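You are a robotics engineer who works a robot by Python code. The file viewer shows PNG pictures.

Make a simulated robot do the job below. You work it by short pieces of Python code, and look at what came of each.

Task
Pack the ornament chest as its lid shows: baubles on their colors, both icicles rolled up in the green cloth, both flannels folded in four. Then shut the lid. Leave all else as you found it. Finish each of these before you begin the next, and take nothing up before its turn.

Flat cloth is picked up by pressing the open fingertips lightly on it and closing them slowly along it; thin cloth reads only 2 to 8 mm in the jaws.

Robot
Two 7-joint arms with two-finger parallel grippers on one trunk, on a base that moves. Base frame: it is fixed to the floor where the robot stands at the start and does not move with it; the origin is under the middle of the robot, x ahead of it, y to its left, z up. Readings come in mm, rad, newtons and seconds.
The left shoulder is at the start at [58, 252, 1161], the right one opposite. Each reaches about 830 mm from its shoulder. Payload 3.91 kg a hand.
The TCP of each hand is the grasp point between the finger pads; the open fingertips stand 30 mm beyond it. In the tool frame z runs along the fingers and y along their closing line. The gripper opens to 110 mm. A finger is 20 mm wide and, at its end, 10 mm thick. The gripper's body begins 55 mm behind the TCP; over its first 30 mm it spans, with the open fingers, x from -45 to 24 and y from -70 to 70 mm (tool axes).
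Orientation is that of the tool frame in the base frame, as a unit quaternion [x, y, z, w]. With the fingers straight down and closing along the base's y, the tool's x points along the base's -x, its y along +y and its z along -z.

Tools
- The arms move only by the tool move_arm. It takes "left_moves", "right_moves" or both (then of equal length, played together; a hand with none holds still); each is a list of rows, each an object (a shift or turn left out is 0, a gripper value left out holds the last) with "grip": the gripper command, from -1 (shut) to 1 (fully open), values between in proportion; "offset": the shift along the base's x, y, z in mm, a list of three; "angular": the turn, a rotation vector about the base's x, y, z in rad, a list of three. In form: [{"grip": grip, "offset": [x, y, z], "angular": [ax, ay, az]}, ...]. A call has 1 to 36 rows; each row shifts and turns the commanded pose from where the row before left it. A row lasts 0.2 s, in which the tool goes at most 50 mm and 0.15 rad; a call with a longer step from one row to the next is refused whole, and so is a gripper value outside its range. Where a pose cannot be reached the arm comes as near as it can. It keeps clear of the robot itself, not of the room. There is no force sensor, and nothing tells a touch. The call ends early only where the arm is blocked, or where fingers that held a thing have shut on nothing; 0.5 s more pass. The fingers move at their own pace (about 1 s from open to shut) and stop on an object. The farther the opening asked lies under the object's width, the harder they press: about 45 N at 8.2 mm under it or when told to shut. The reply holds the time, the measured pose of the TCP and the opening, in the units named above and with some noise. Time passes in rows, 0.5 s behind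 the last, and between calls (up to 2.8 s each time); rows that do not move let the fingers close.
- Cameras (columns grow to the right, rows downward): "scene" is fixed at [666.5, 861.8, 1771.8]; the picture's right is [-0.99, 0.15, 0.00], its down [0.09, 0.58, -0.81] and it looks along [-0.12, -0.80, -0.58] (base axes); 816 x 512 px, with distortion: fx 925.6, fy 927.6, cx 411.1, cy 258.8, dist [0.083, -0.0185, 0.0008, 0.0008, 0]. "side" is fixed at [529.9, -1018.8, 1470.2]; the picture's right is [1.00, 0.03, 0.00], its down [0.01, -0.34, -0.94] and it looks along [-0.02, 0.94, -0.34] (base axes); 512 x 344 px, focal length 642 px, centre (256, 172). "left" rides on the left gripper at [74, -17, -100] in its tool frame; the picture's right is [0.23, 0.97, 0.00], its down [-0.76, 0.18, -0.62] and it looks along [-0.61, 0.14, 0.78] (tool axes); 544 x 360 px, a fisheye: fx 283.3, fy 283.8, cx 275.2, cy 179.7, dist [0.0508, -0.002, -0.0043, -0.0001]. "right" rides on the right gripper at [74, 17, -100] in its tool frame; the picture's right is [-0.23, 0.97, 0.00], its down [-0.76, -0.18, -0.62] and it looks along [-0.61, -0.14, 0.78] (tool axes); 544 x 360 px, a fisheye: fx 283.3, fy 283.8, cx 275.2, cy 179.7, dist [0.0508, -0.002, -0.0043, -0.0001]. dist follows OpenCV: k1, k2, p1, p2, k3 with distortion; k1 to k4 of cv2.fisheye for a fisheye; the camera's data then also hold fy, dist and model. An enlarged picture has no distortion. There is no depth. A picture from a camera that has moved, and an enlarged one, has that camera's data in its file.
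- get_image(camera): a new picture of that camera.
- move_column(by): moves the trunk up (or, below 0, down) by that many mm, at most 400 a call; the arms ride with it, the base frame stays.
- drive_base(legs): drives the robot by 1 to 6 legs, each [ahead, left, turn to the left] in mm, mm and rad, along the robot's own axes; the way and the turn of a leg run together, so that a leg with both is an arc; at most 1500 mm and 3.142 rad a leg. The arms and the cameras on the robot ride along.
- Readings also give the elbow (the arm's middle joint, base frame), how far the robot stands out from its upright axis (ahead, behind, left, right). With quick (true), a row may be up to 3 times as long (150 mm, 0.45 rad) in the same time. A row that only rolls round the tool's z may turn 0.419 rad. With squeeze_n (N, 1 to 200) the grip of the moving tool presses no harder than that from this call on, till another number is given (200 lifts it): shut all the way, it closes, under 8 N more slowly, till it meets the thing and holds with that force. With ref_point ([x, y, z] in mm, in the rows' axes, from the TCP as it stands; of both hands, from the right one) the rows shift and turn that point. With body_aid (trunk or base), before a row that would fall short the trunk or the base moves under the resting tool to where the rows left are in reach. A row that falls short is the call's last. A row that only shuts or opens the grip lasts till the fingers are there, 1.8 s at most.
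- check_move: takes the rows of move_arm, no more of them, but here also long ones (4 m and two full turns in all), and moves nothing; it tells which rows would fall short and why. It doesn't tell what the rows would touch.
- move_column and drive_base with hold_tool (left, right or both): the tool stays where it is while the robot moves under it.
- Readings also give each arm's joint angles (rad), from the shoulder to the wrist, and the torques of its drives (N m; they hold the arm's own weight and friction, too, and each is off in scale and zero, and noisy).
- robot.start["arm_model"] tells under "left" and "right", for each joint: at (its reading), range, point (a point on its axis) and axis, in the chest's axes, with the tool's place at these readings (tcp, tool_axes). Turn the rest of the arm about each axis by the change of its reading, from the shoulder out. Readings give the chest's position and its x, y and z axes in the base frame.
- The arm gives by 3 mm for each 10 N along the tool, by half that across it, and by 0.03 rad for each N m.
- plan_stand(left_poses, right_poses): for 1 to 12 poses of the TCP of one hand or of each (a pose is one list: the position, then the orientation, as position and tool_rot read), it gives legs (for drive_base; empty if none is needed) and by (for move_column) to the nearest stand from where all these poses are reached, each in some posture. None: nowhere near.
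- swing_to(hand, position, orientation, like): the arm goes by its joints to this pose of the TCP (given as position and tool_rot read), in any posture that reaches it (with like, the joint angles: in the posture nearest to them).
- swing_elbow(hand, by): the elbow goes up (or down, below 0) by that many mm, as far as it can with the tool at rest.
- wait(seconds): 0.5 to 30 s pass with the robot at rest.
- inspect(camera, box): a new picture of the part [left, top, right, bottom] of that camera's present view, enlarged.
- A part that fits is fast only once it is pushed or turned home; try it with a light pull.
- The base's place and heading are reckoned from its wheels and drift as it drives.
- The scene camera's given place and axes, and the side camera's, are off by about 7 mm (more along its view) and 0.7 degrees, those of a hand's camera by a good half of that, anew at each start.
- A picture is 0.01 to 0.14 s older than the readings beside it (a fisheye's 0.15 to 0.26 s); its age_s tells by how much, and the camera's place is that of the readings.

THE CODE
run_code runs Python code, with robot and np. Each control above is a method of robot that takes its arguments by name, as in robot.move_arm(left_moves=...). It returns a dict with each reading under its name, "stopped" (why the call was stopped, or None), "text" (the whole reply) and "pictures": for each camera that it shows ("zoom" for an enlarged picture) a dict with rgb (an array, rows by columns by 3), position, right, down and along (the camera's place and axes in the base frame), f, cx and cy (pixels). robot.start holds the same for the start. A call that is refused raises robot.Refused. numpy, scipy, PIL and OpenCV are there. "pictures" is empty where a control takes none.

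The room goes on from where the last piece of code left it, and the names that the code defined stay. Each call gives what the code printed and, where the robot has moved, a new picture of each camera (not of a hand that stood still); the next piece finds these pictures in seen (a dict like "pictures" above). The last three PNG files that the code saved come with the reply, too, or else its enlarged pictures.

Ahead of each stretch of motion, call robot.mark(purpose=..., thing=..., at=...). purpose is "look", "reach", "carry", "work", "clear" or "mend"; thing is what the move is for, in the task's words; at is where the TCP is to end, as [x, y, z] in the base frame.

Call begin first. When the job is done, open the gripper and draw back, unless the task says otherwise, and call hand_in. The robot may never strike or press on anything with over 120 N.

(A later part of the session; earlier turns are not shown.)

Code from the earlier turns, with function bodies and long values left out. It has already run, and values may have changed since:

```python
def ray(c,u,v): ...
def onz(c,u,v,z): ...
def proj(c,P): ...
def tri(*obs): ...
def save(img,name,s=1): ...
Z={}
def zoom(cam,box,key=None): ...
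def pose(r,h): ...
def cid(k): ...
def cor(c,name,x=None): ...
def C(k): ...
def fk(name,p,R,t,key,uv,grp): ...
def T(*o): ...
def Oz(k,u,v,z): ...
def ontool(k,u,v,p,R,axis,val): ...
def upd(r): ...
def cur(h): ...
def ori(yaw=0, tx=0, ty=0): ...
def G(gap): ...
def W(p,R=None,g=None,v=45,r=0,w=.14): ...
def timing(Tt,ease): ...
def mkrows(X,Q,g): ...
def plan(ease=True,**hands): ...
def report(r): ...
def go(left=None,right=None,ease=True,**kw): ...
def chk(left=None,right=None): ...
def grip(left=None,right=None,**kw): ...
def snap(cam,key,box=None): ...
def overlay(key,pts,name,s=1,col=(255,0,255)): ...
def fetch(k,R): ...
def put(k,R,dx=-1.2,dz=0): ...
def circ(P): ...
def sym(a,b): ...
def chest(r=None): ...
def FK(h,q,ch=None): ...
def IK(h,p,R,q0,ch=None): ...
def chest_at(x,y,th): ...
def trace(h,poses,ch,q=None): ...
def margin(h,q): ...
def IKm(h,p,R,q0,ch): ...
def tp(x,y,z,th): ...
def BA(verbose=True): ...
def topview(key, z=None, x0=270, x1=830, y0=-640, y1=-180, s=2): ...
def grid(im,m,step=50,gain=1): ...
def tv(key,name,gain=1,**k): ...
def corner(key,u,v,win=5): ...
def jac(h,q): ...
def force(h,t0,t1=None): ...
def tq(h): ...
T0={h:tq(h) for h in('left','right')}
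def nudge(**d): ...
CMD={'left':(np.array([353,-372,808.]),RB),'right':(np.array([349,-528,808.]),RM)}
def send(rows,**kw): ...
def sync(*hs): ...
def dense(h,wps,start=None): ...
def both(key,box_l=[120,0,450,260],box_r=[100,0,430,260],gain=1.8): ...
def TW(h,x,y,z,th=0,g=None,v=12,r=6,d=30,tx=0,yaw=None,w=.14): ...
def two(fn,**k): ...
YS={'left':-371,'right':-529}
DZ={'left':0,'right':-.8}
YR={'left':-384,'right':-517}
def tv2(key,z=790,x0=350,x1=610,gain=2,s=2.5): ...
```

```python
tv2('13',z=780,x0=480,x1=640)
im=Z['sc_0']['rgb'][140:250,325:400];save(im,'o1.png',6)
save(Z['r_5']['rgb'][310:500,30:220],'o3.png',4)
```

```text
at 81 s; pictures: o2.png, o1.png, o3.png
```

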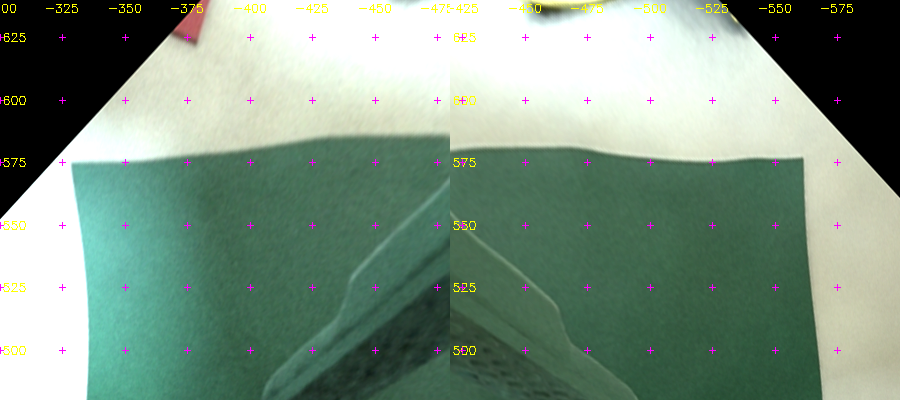

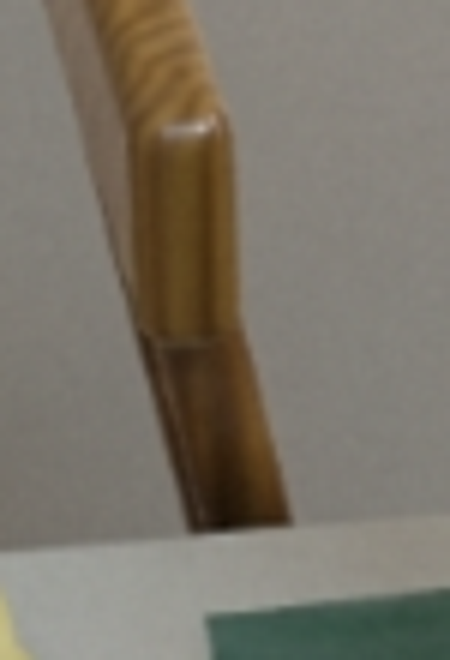

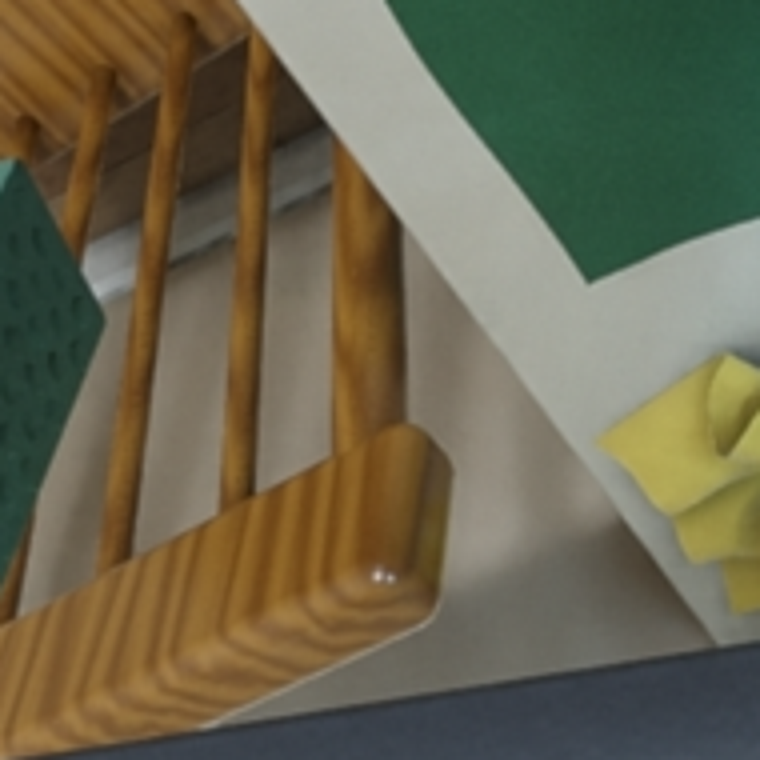

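```python
print('top',T(('sc_0',325+183/6,140+125/6),('r_5',30+410/4,310+595/4)))
print('bottom',T(('sc_0',325+185/6,140+343/6),('r_5',30+432/4,310+448/4)))
YT={'left':-378,'right':-520}
def tailpath(h):
    y=YT[h];dz=DZ[h]
    return [TW(h,x,y,z+dz,t,v=25,r=20) for x,z,t in [(530,815,-3),(490,858,-10),(440,882,-18),(395,872,-24),(362,835,-28),(348,797,-28)]]
chk(left=[TW('left',500,-378,835,0,20,v=40,r=30),TW('left',560,-378,815,0,20,v=40,r=15),TW('left',560,-378,782,0)]+tailpath('left'),
    right=[TW('right',500,-520,835,0,20,v=40,r=30),TW('right',558,-520,815,0,20,v=40,r=15),TW('right',558,-520,782,0)]+tailpath('right'))
```

```text
top (array([ 574.6, -629.8,  919.6]), [0.4, 0.4])
bottom (array([ 578.1, -631.5,  841.6]), [1.2, 1.2])
20 rows right hand would fall short: row 15, 16, 17, 18 (row 15: joint 4 at its end (1 is at the shoulder); short by 4.0 mm and 0.0 rad; the last pose is in reach with the trunk moved by 50.0 mm; with body_aid the robot looks for a place from which the rows are in reach)
at 81 s; pictures: scene, side
```

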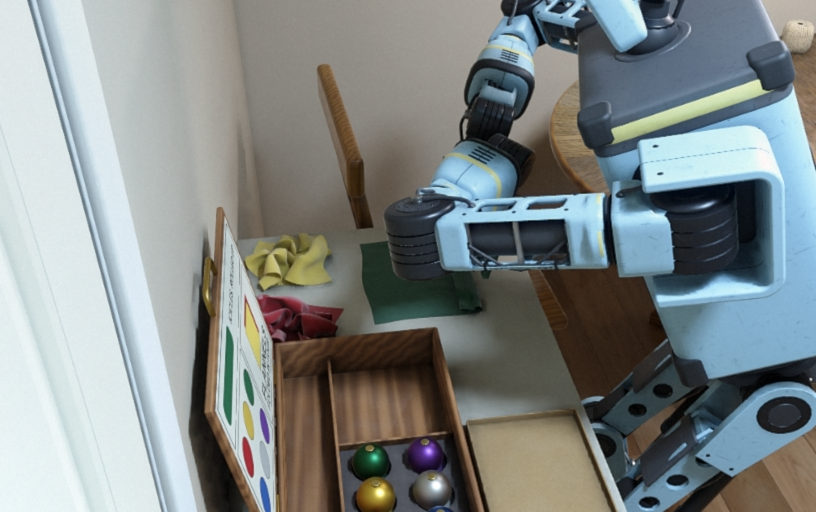

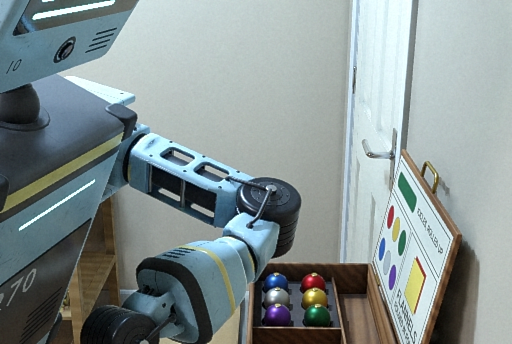

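```python
def tailpath(h):
    y=YT[h];dz=DZ[h]
    return [TW(h,x,y,z+dz,t,v=25,r=20) for x,z,t in [(532,815,0),(487,862,0),(430,888,0),(380,882,-2),(346,846,-5),(331,797,-12)]]
chk(left=[TW('left',500,-378,835,0,20,v=40,r=30),TW('left',560,-378,815,0,20,v=40,r=15),TW('left',560,-378,782,0)]+tailpath('left'),
    right=[TW('right',500,-520,835,0,20,v=40,r=30),TW('right',558,-520,815,0,20,v=40,r=15),TW('right',558,-520,782,0)]+tailpath('right'))
sync()
XE={'left':578,'right':576.5}
robot.mark(purpose='reach',thing='far edge of the green cloth',at=[558,-378,810])
two(lambda h:[TW(h,XE[h]-20,YT[h],822,0,22,v=40,r=25),TW(h,XE[h]-20,YT[h],786,0,22,v=20)])
T0={h:tq(h) for h in T0}
both('14',gain=1.3)
```

```text
21 rows right hand would fall short: row 19, 20, 21 (row 19: joint 4 at its end (1 is at the shoulder); short by 17.0 mm and 0.035 rad; the last pose is in reach with the trunk moved by 50.0 mm; with body_aid the robot looks for a place from which the rows are in reach)
t=83.3 stopped=None | l [558.3, -377.7, 815.9] z[0.0, 0.01, -1.0] gap 22.3 | r [555.8, -520.4, 815.6] z[-0.0, -0.0, -1.0] gap 24.1
at 83 s; pictures: scene, right, left, side, o1.png
```

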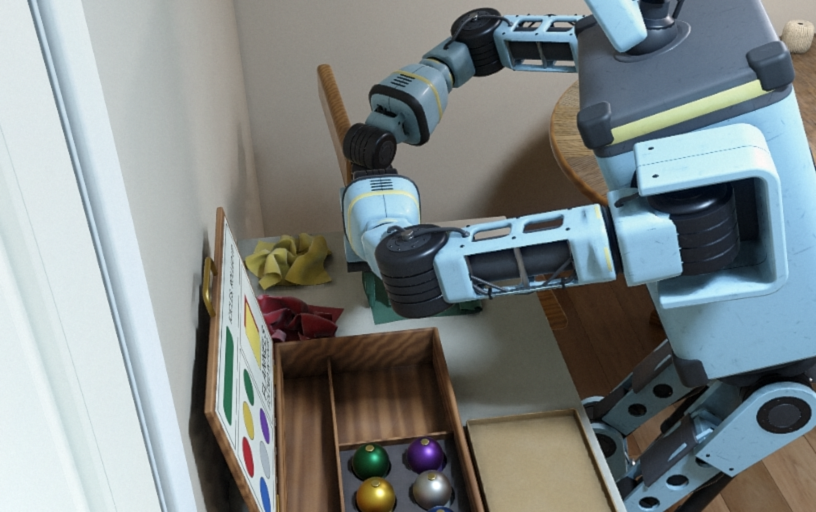

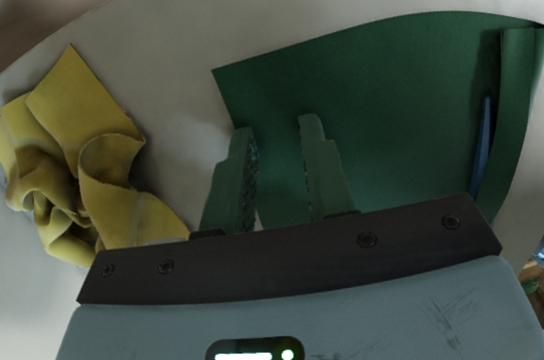

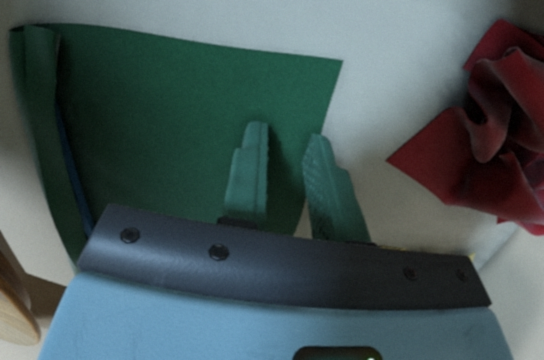

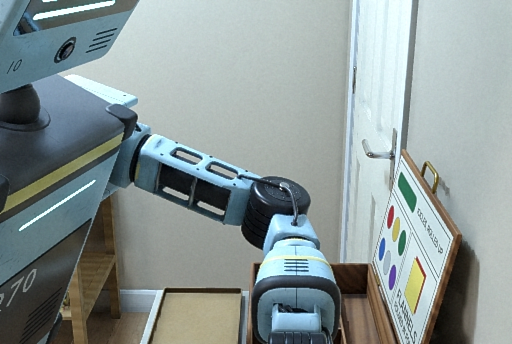

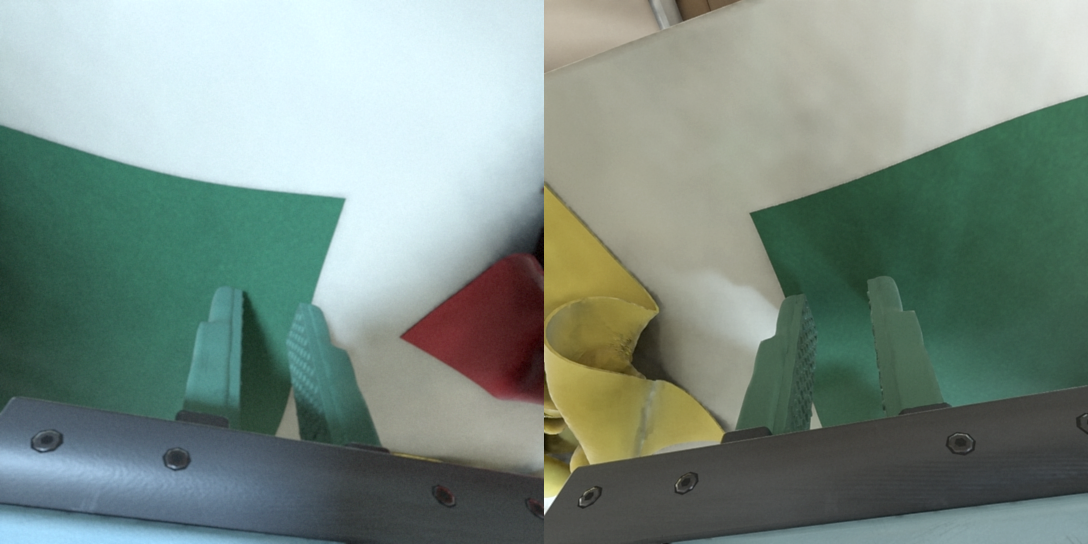

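```python
two(lambda h:[TW(h,XE[h]-22,YT[h],779+DZ[h],0,22,v=4)],ease=False)
print([force(h,T0[h]) for h in T0])
```

```text
t=84.8 stopped=None | l [555.2, -377.7, 810.5] z[0.0, -0.0, -1.0] gap 21.6 | r [554.3, -520.6, 810.1] z[-0.0, -0.0, -1.0] gap 21.2
[array([-0.4, -0.5,  3.8]), array([ 0.4, -0.2,  4.6])]
at 85 s; pictures: scene, right, left, side
```

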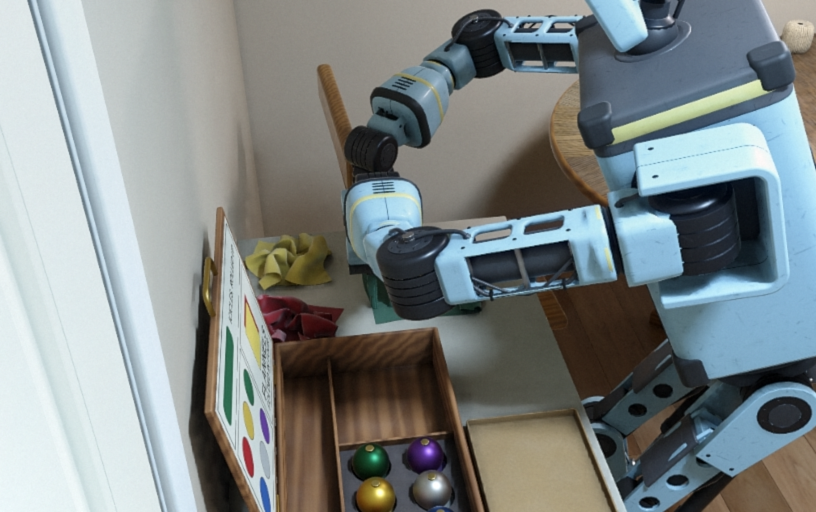

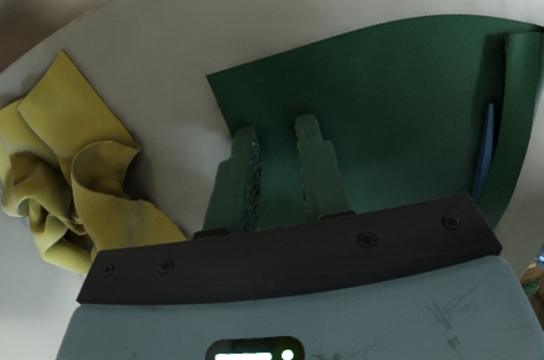

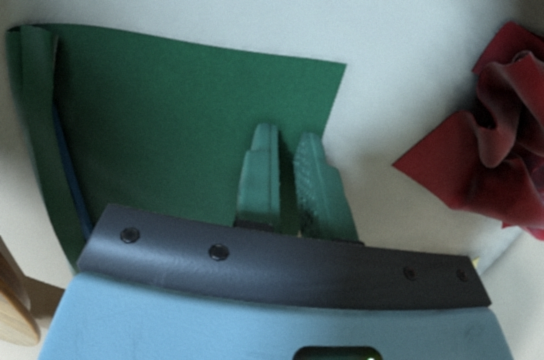

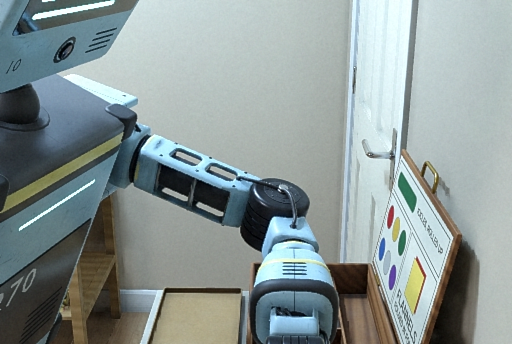

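```python
r=robot.get_image(camera='left');print({k:v for k,v in r.items() if k not in('pictures',)})
both('15',[200,50,400,250],[170,50,370,250],gain=1.3)
```

```text
{'stopped': None, 'text': 'taken', 'taken': ''}
at 85 s; pictures: o1.png
```

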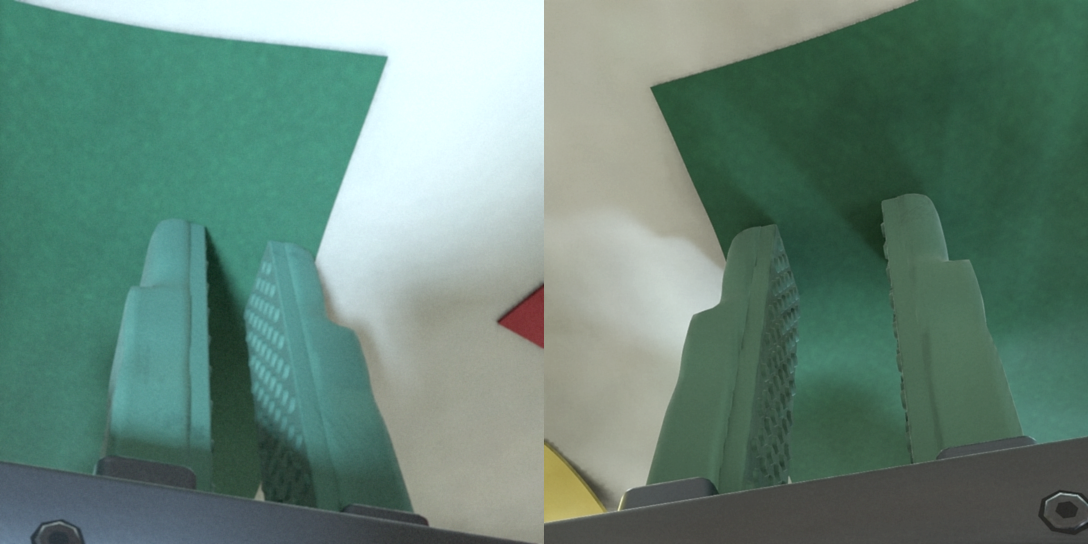

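```python
r=upd(robot.wait(seconds=0.5));report(r);print([force(h,T0[h]) for h in T0])
both('15',[200,50,400,250],[170,50,370,250],gain=1.3)
```

```text
t=85.3 stopped=None | l [555.3, -377.7, 810.5] z[0.0, 0.0, -1.0] gap 21.6 | r [554.4, -520.7, 810.1] z[-0.0, -0.0, -1.0] gap 21.2
[array([-0.5, -0.1,  3.5]), array([ 0.5, -0.1,  4.3])]
at 85 s; pictures: scene, side, o1.png
```

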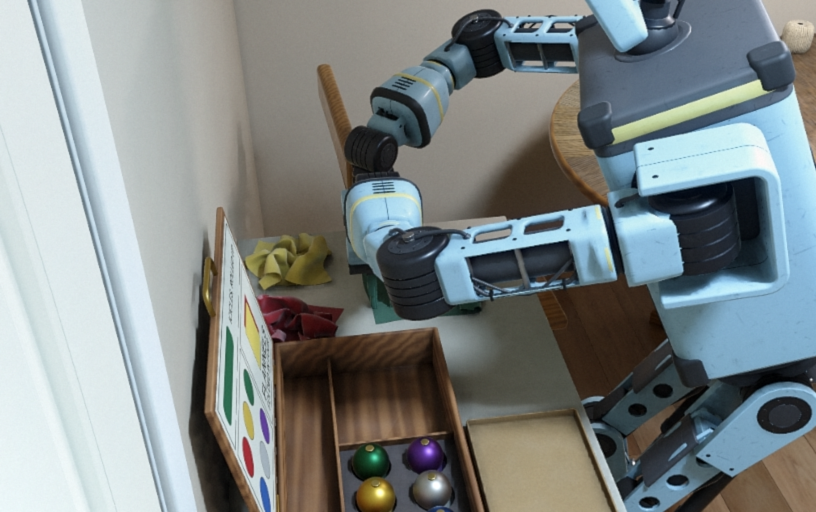

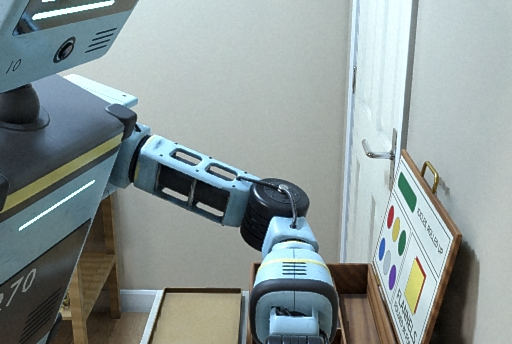

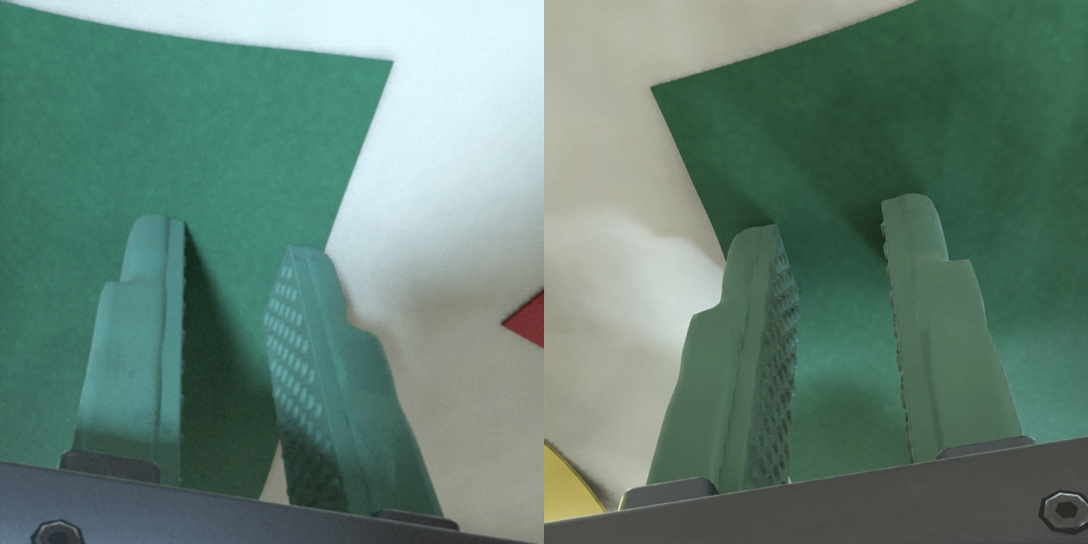

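```python
def quant(g):
    g=np.array(g,float);out=g.copy();last=g[0]
    for i in range(1,len(g)):
        j=i
        while j+1<len(g) and abs(g[j+1]-g[j])>1e-6 and (g[j+1]-g[j])*(g[i]-last)>=0: j+=1
        end=g[j]
        if abs(g[i]-last)>1e-6 and abs(end-g[i])<5: last=end if abs(end-last)>=2.9 else last
        elif abs(g[i]-last)>=5 and (g[i]-last)*(end-last)>0: last=g[i]
        out[i]=last
    return out
def mkrows(X,Q,g):
    g=quant(g)
    return [dict(offset=(X[i+1]-X[i]).round(2).tolist(),angular=(Q[i+1]*Q[i].inv()).as_rotvec().round(5).tolist(),grip=round(G(g[i+1]),4)) for i in range(len(X)-1)]
print(quant([20,21,22,23,24,26,28,30,32,32,32,30,28,26,24]),quant([64,64,60,50,40,38,38]))
def pinch(dirs,g0=21.5,sq=25,dz=0):
    # dirs: hand -> unit vector toward the finger that should stay still (zeros: symmetric)
    gs=list(np.arange(g0-4.5,11,-4.5))+[6,0,0,0];rows={}
    for h,d in dirs.items():
        prev=g0;L=[]
        for g in gs:
            s=(prev-max(g,2))/2;prev=max(g,2);L.append(dict(offset=(np.array(d,float)*s+[0,0,dz/len(gs)+.01]).tolist(),grip=G(g)))
        rows[h+'_moves']=L
    return send(rows,squeeze_n=sq)
robot.mark(purpose='work',thing='pinch the far edge of the green cloth',at=[546,-378,810])
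pinch({'left':[-1,0,0],'right':[-1,0,0]},dz=-.5)
both('16',gain=1.3)
```

```text
[20. 20. 20. 20. 20. 26. 32. 32. 32. 32. 32. 32. 24. 24. 24.] [64. 64. 64. 50. 38. 38. 38.]
t=86.6 stopped=None | l [547.2, -377.6, 810.7] z[0.0, -0.0, -1.0] gap 0.0 | r [545.5, -520.6, 809.7] z[0.0, -0.0, -1.0] gap 0.0
at 87 s; pictures: scene, right, left, side, o1.png
```

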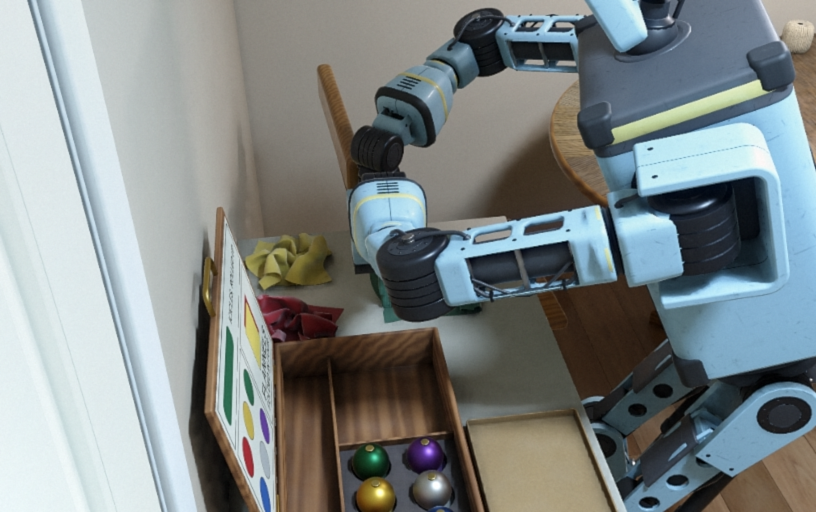

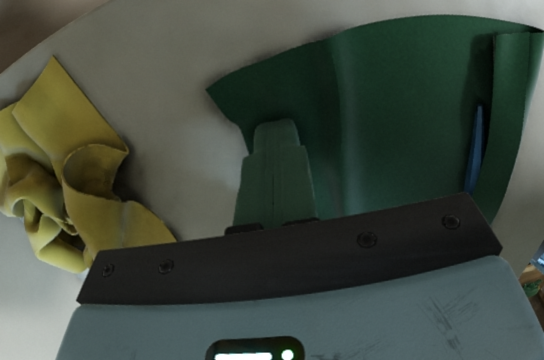

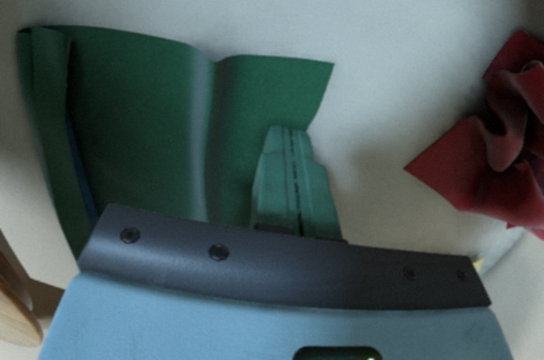

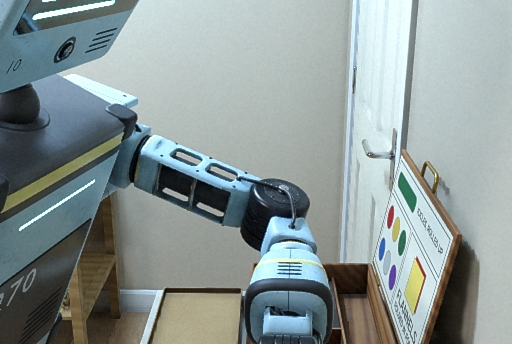

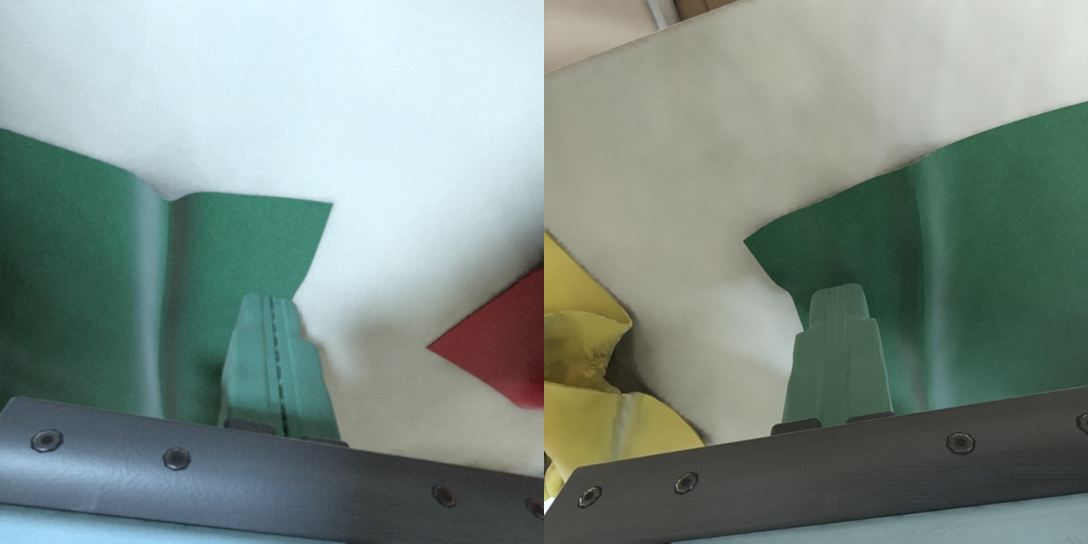

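```python
robot.mark(purpose='mend',thing='pinch the far edge of the green cloth again',at=[556,-378,810])
send({h+'_moves':[dict(offset=[2.4,0,0.01],grip=G(g)) for g in(13,17,21,25,25)] for h in YT})
nudge(left=[0,0,-2.2],right=[0,0,-2]);print([force(h,T0[h]) for h in T0],CMD['left'][0],CMD['right'][0])
for h in YT: print(np.degrees((cur(h)[1]*CMD[h][1].inv()).as_rotvec()).round(2),cur(h)[1].apply([0,0,1]).round(4))
both('17',gain=1.3)
```

```text
t=88.0 stopped=None | l [557.1, -377.9, 810.6] z[0.0, 0.0, -1.0] gap 24.8 | r [555.1, -520.5, 809.9] z[-0.0, -0.0, -1.0] gap 25.2
t=88.4 stopped=None | l [557.3, -378.2, 810.5] z[0.0, -0.0, -1.0] gap 24.8 | r [555.2, -520.4, 809.9] z[-0.0, -0.0, -1.0] gap 25.2
[array([-1. ,  1.8,  7.9]), array([-2.4, -1.6, 10. ])] [ 558.24 -377.99  806.42] [ 556.76 -520.    805.8 ]
[-0.   -0.16 -0.16] [ 0.0028 -0.     -1.    ]
[-0.16 -0.   -0.08] [-0.     -0.0028 -1.    ]
at 88 s; pictures: scene, right, left, side, o1.png
```

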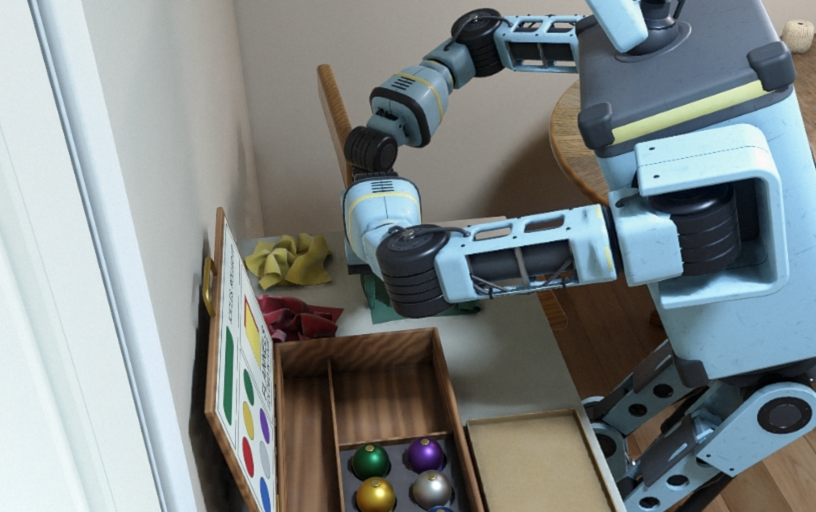

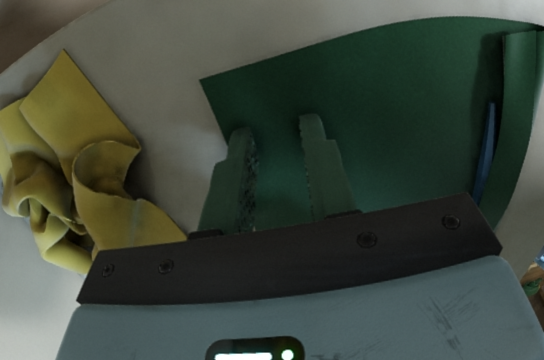

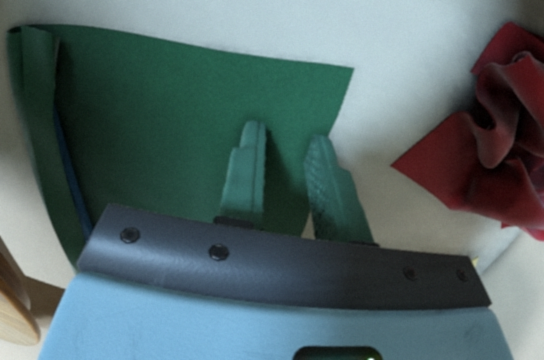

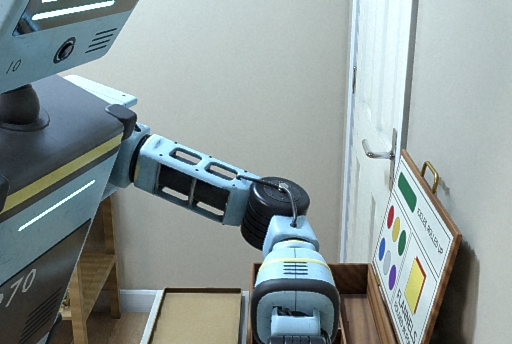

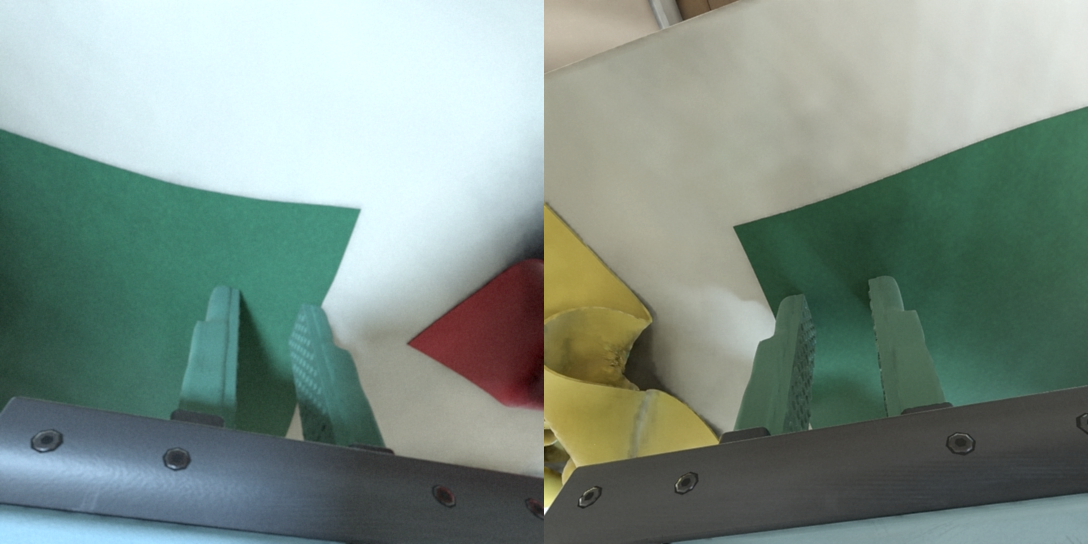

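```python
send({h+'_moves':[dict(offset=[-2.4,0,0],angular=[0,-.008,0],grip=G(20.5)),dict(offset=[-2.2,0,0],grip=G(16))] for h in YT},squeeze_n=30)
print([force(h,T0[h]) for h in T0])
both('18',gain=1.3)
```

```text
t=89.3 stopped=None | l [555.1, -378.5, 810.5] z[0.01, 0.0, -1.0] gap 15.1 | r [553.0, -520.3, 809.7] z[0.01, -0.0, -1.0] gap 15.5
[array([2.3, 0.2, 7.9]), array([1.8, 0.5, 9.7])]
at 89 s; pictures: scene, right, left, side, o1.png
```

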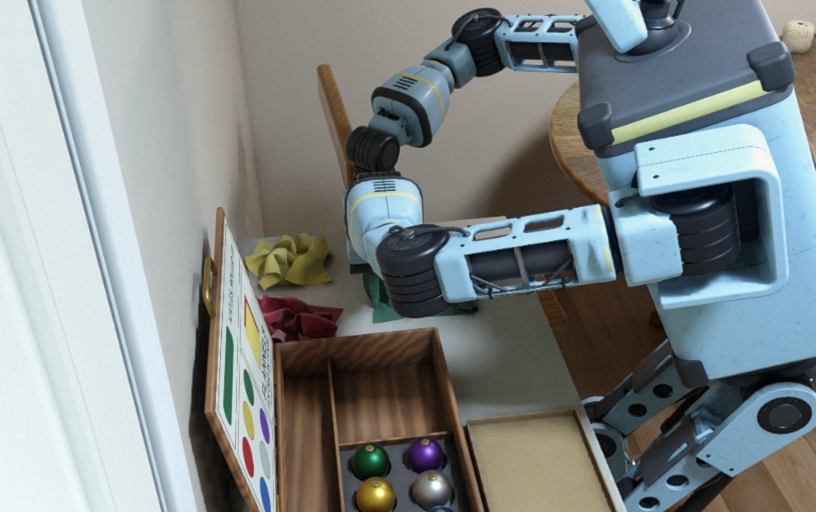

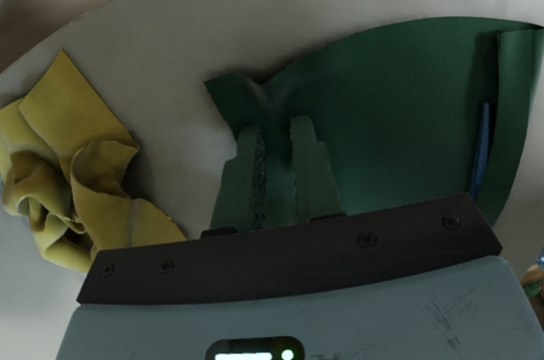

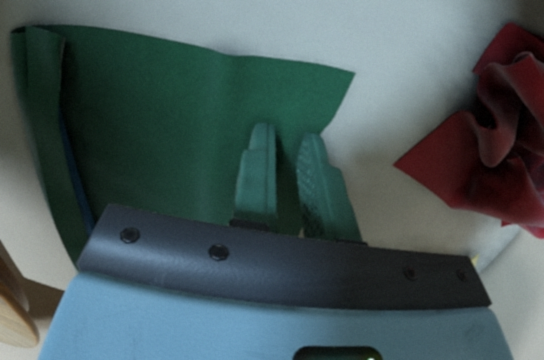

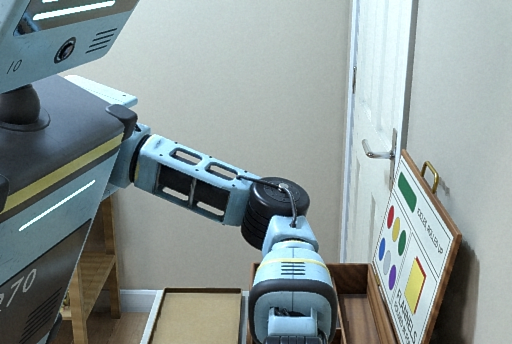

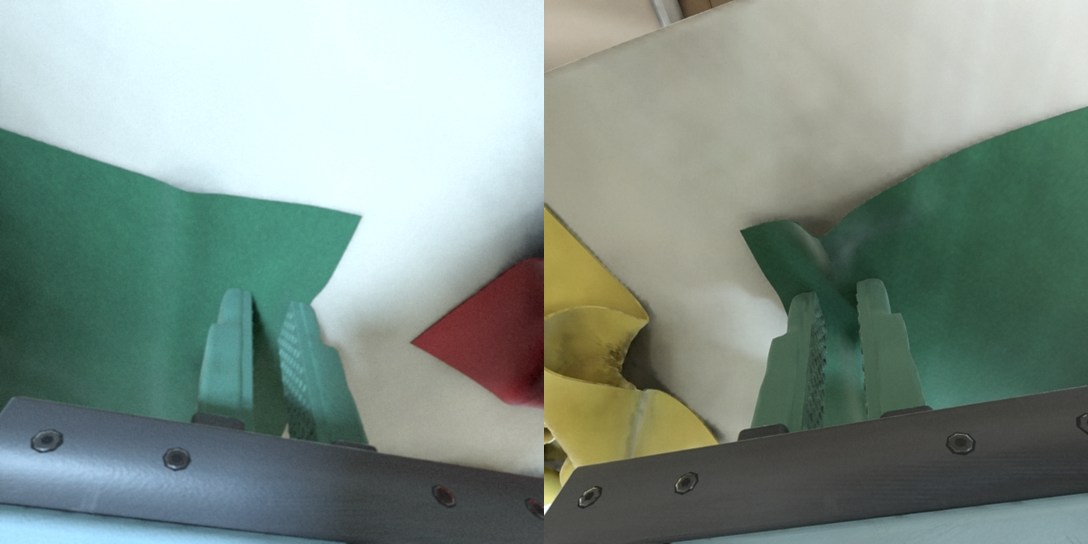

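```python
pinch({'right':[-1,0,0]},g0=16,sq=30,dz=1)
both('19',gain=1.3)
snap('scene','sc_19',[350,270,450,335]);save(np.clip(Z['sc_19']['rgb']*1.6,0,255),'o3.png')
```

```text
t=90.8 stopped=None | l [554.7, -378.7, 810.6] z[0.01, 0.0, -1.0] gap 15.1 | r [544.7, -520.1, 809.8] z[0.01, -0.0, -1.0] gap 1.4
at 91 s; pictures: scene, right, side, o1.png, o3.png
```

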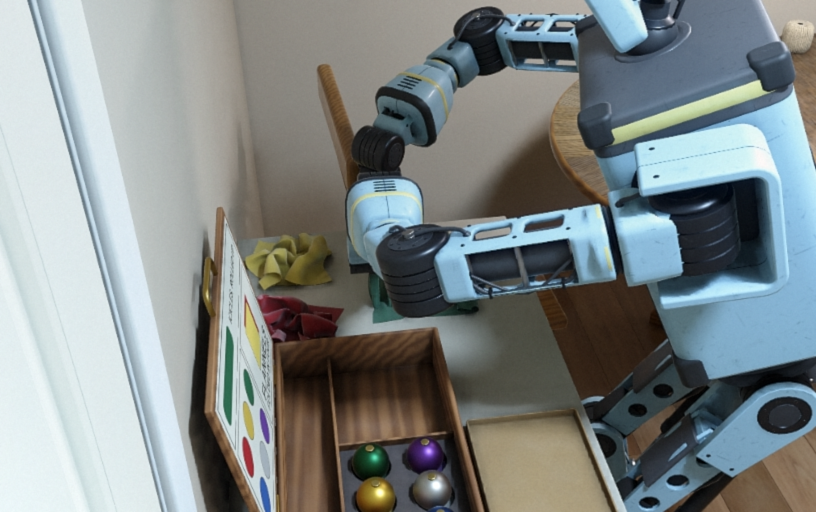

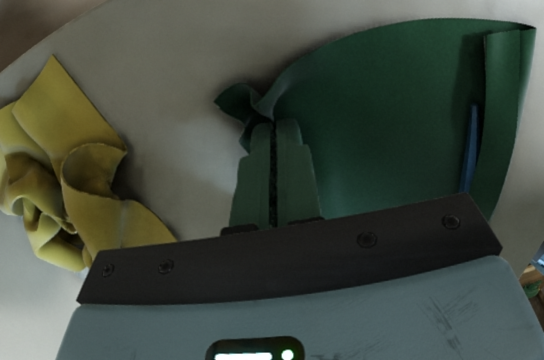

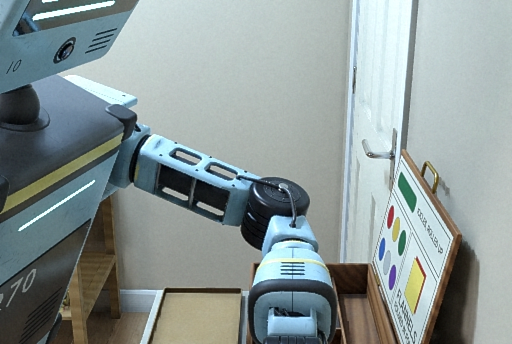

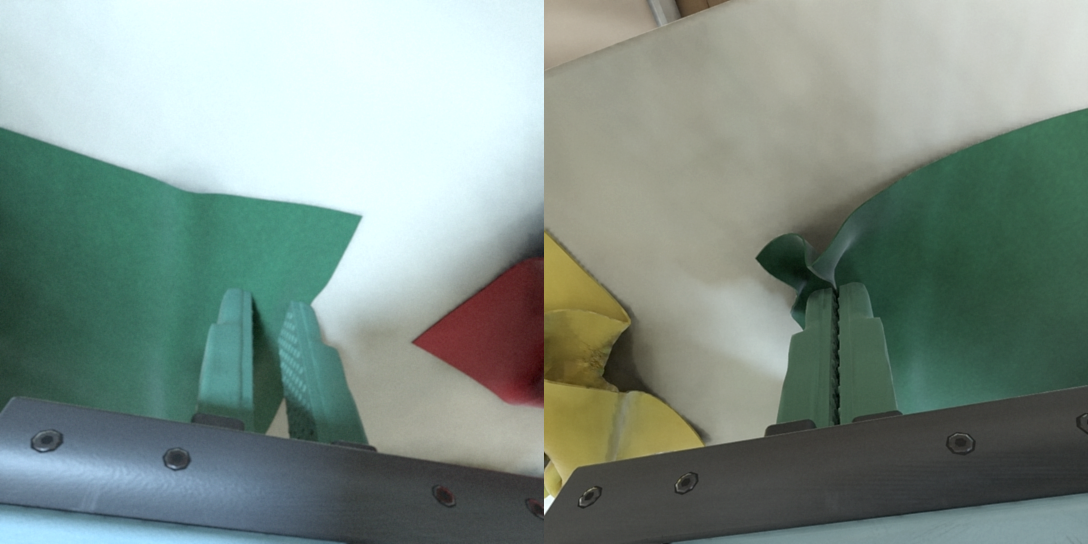

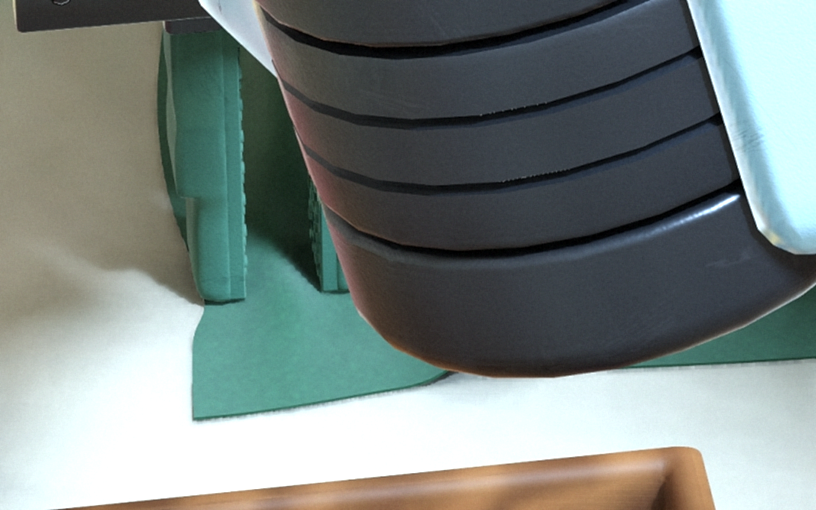

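```python
snap('left','l_19w');snap('right','r_19w')
tv2('19w',z=781,x0=370,x1=610,gain=1.6)
```

```text
at 91 s; pictures: o2.png
```

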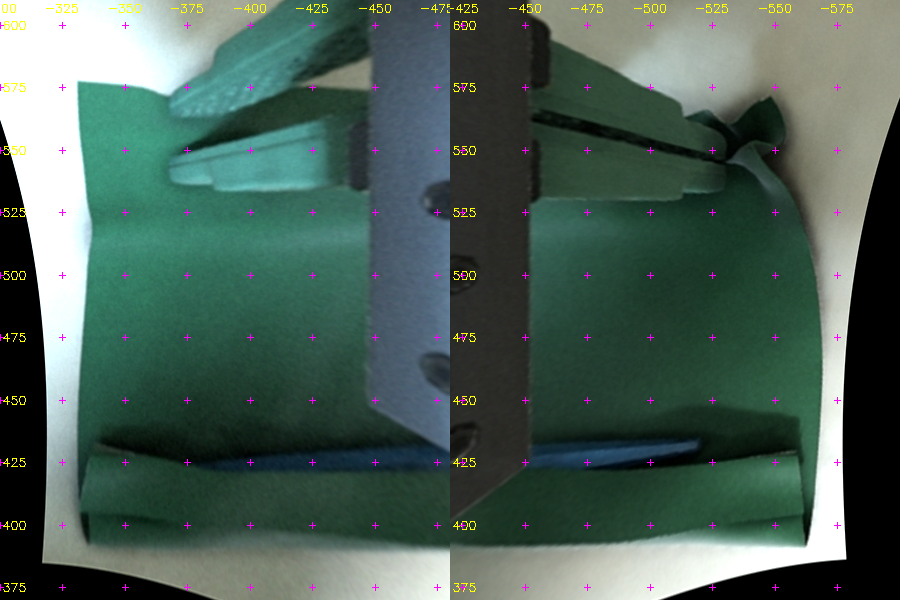

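```python
p,R=CMD['left']
send(dict(left_moves=[dict(offset=[0,0,7]),dict(offset=[-3,0,1],grip=G(35)),dict(offset=[0,0,.01]),dict(offset=[0,0,-3]),dict(offset=[0,0,-3]),dict(offset=[0,0,-2])]))
print(force('left',T0['left']),CMD['left'][0])
pinch({'left':[-1,0,0]},g0=35,sq=30,dz=.5)
both('20',gain=1.3)
```

```text
t=92.2 stopped=None | l [550.7, -377.5, 810.6] z[0.01, 0.0, -1.0] gap 35.3 | r [544.7, -520.1, 809.8] z[0.01, -0.0, -1.0] gap 1.4
[-1.9  1.7  8.7] [ 550.64 -377.99  806.43]
t=94.1 stopped=None | l [535.6, -378.1, 810.7] z[0.01, 0.0, -1.0] gap 1.8 | r [544.8, -520.1, 809.8] z[0.01, -0.0, -1.0] gap 1.4
at 94 s; pictures: scene, left, side, o1.png
```

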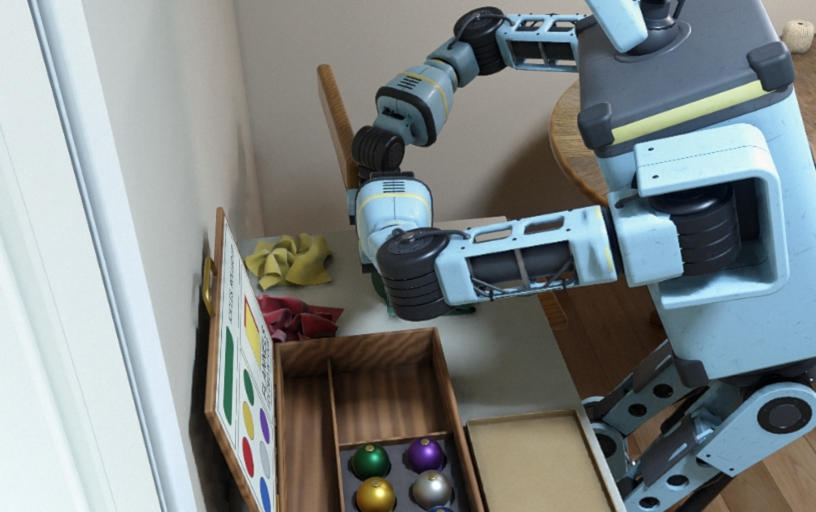

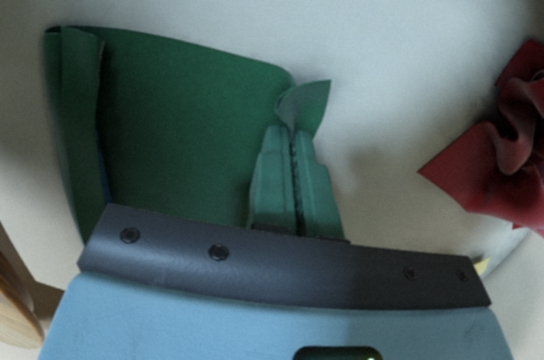

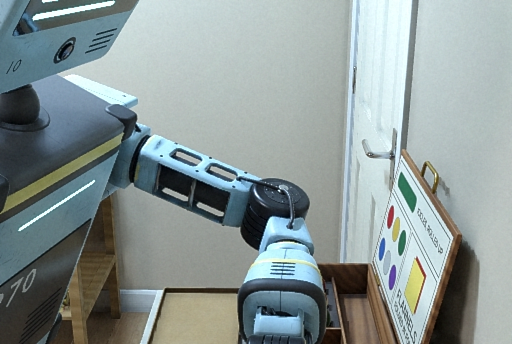

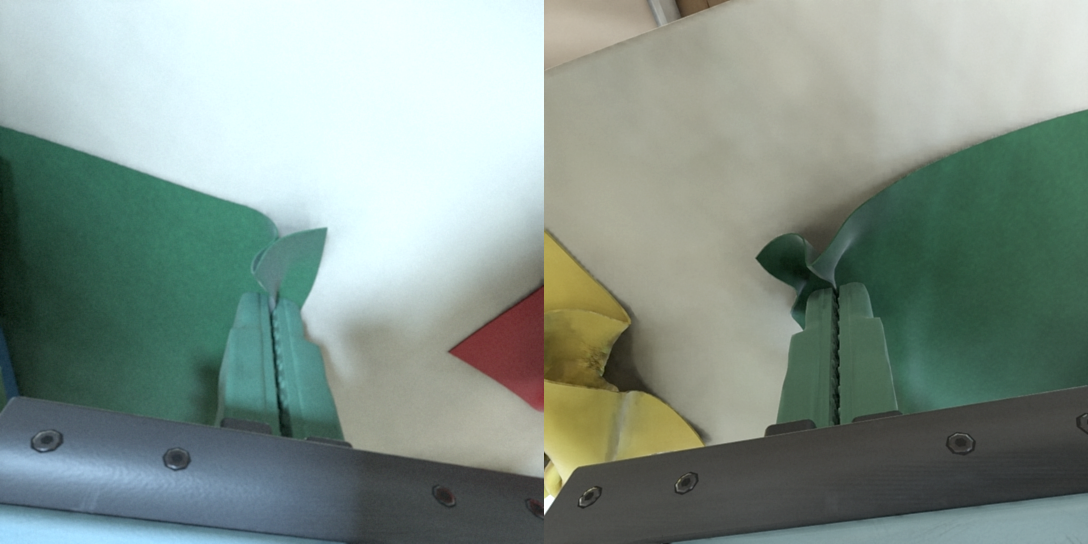

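```python
def tailpath(h):
    y=YT[h];dz=DZ[h]
    P=[(532,815,0),(487,862,0),(430,887,0),(382,878,2),(349,842,3),(333,797,0)] if h=='right' else [(523,814,0),(482,856,0),(430,878,0),(386,870,2),(357,838,3),(342,797,0)]
    return [TW(h,x,y,z+dz,t,v=22,r=20) for x,z,t in P]
rows=plan(left=tailpath('left'),right=tailpath('right'));t=robot.check_move(**rows)['text'];print(t)
assert 'every row' in t
robot.mark(purpose='work',thing='wind the green cloth round the icicles',at=[342,-378,827])
send(rows)
snap('left','l_21');snap('right','r_21');tv2('21',z=785,x0=280,x1=500,gain=1.6)
both('21b',[170,0,470,260],[90,0,390,260],gain=1.6)
```

```text
every row is in reach
t=97.5 stopped=None | l [341.9, -377.7, 827.4] z[-0.0, 0.0, -1.0] gap 1.8 | r [332.1, -520.6, 825.8] z[-0.0, 0.0, -1.0] gap 1.4
at 98 s; pictures: scene, right, left, side, o2.png, o1.png
```

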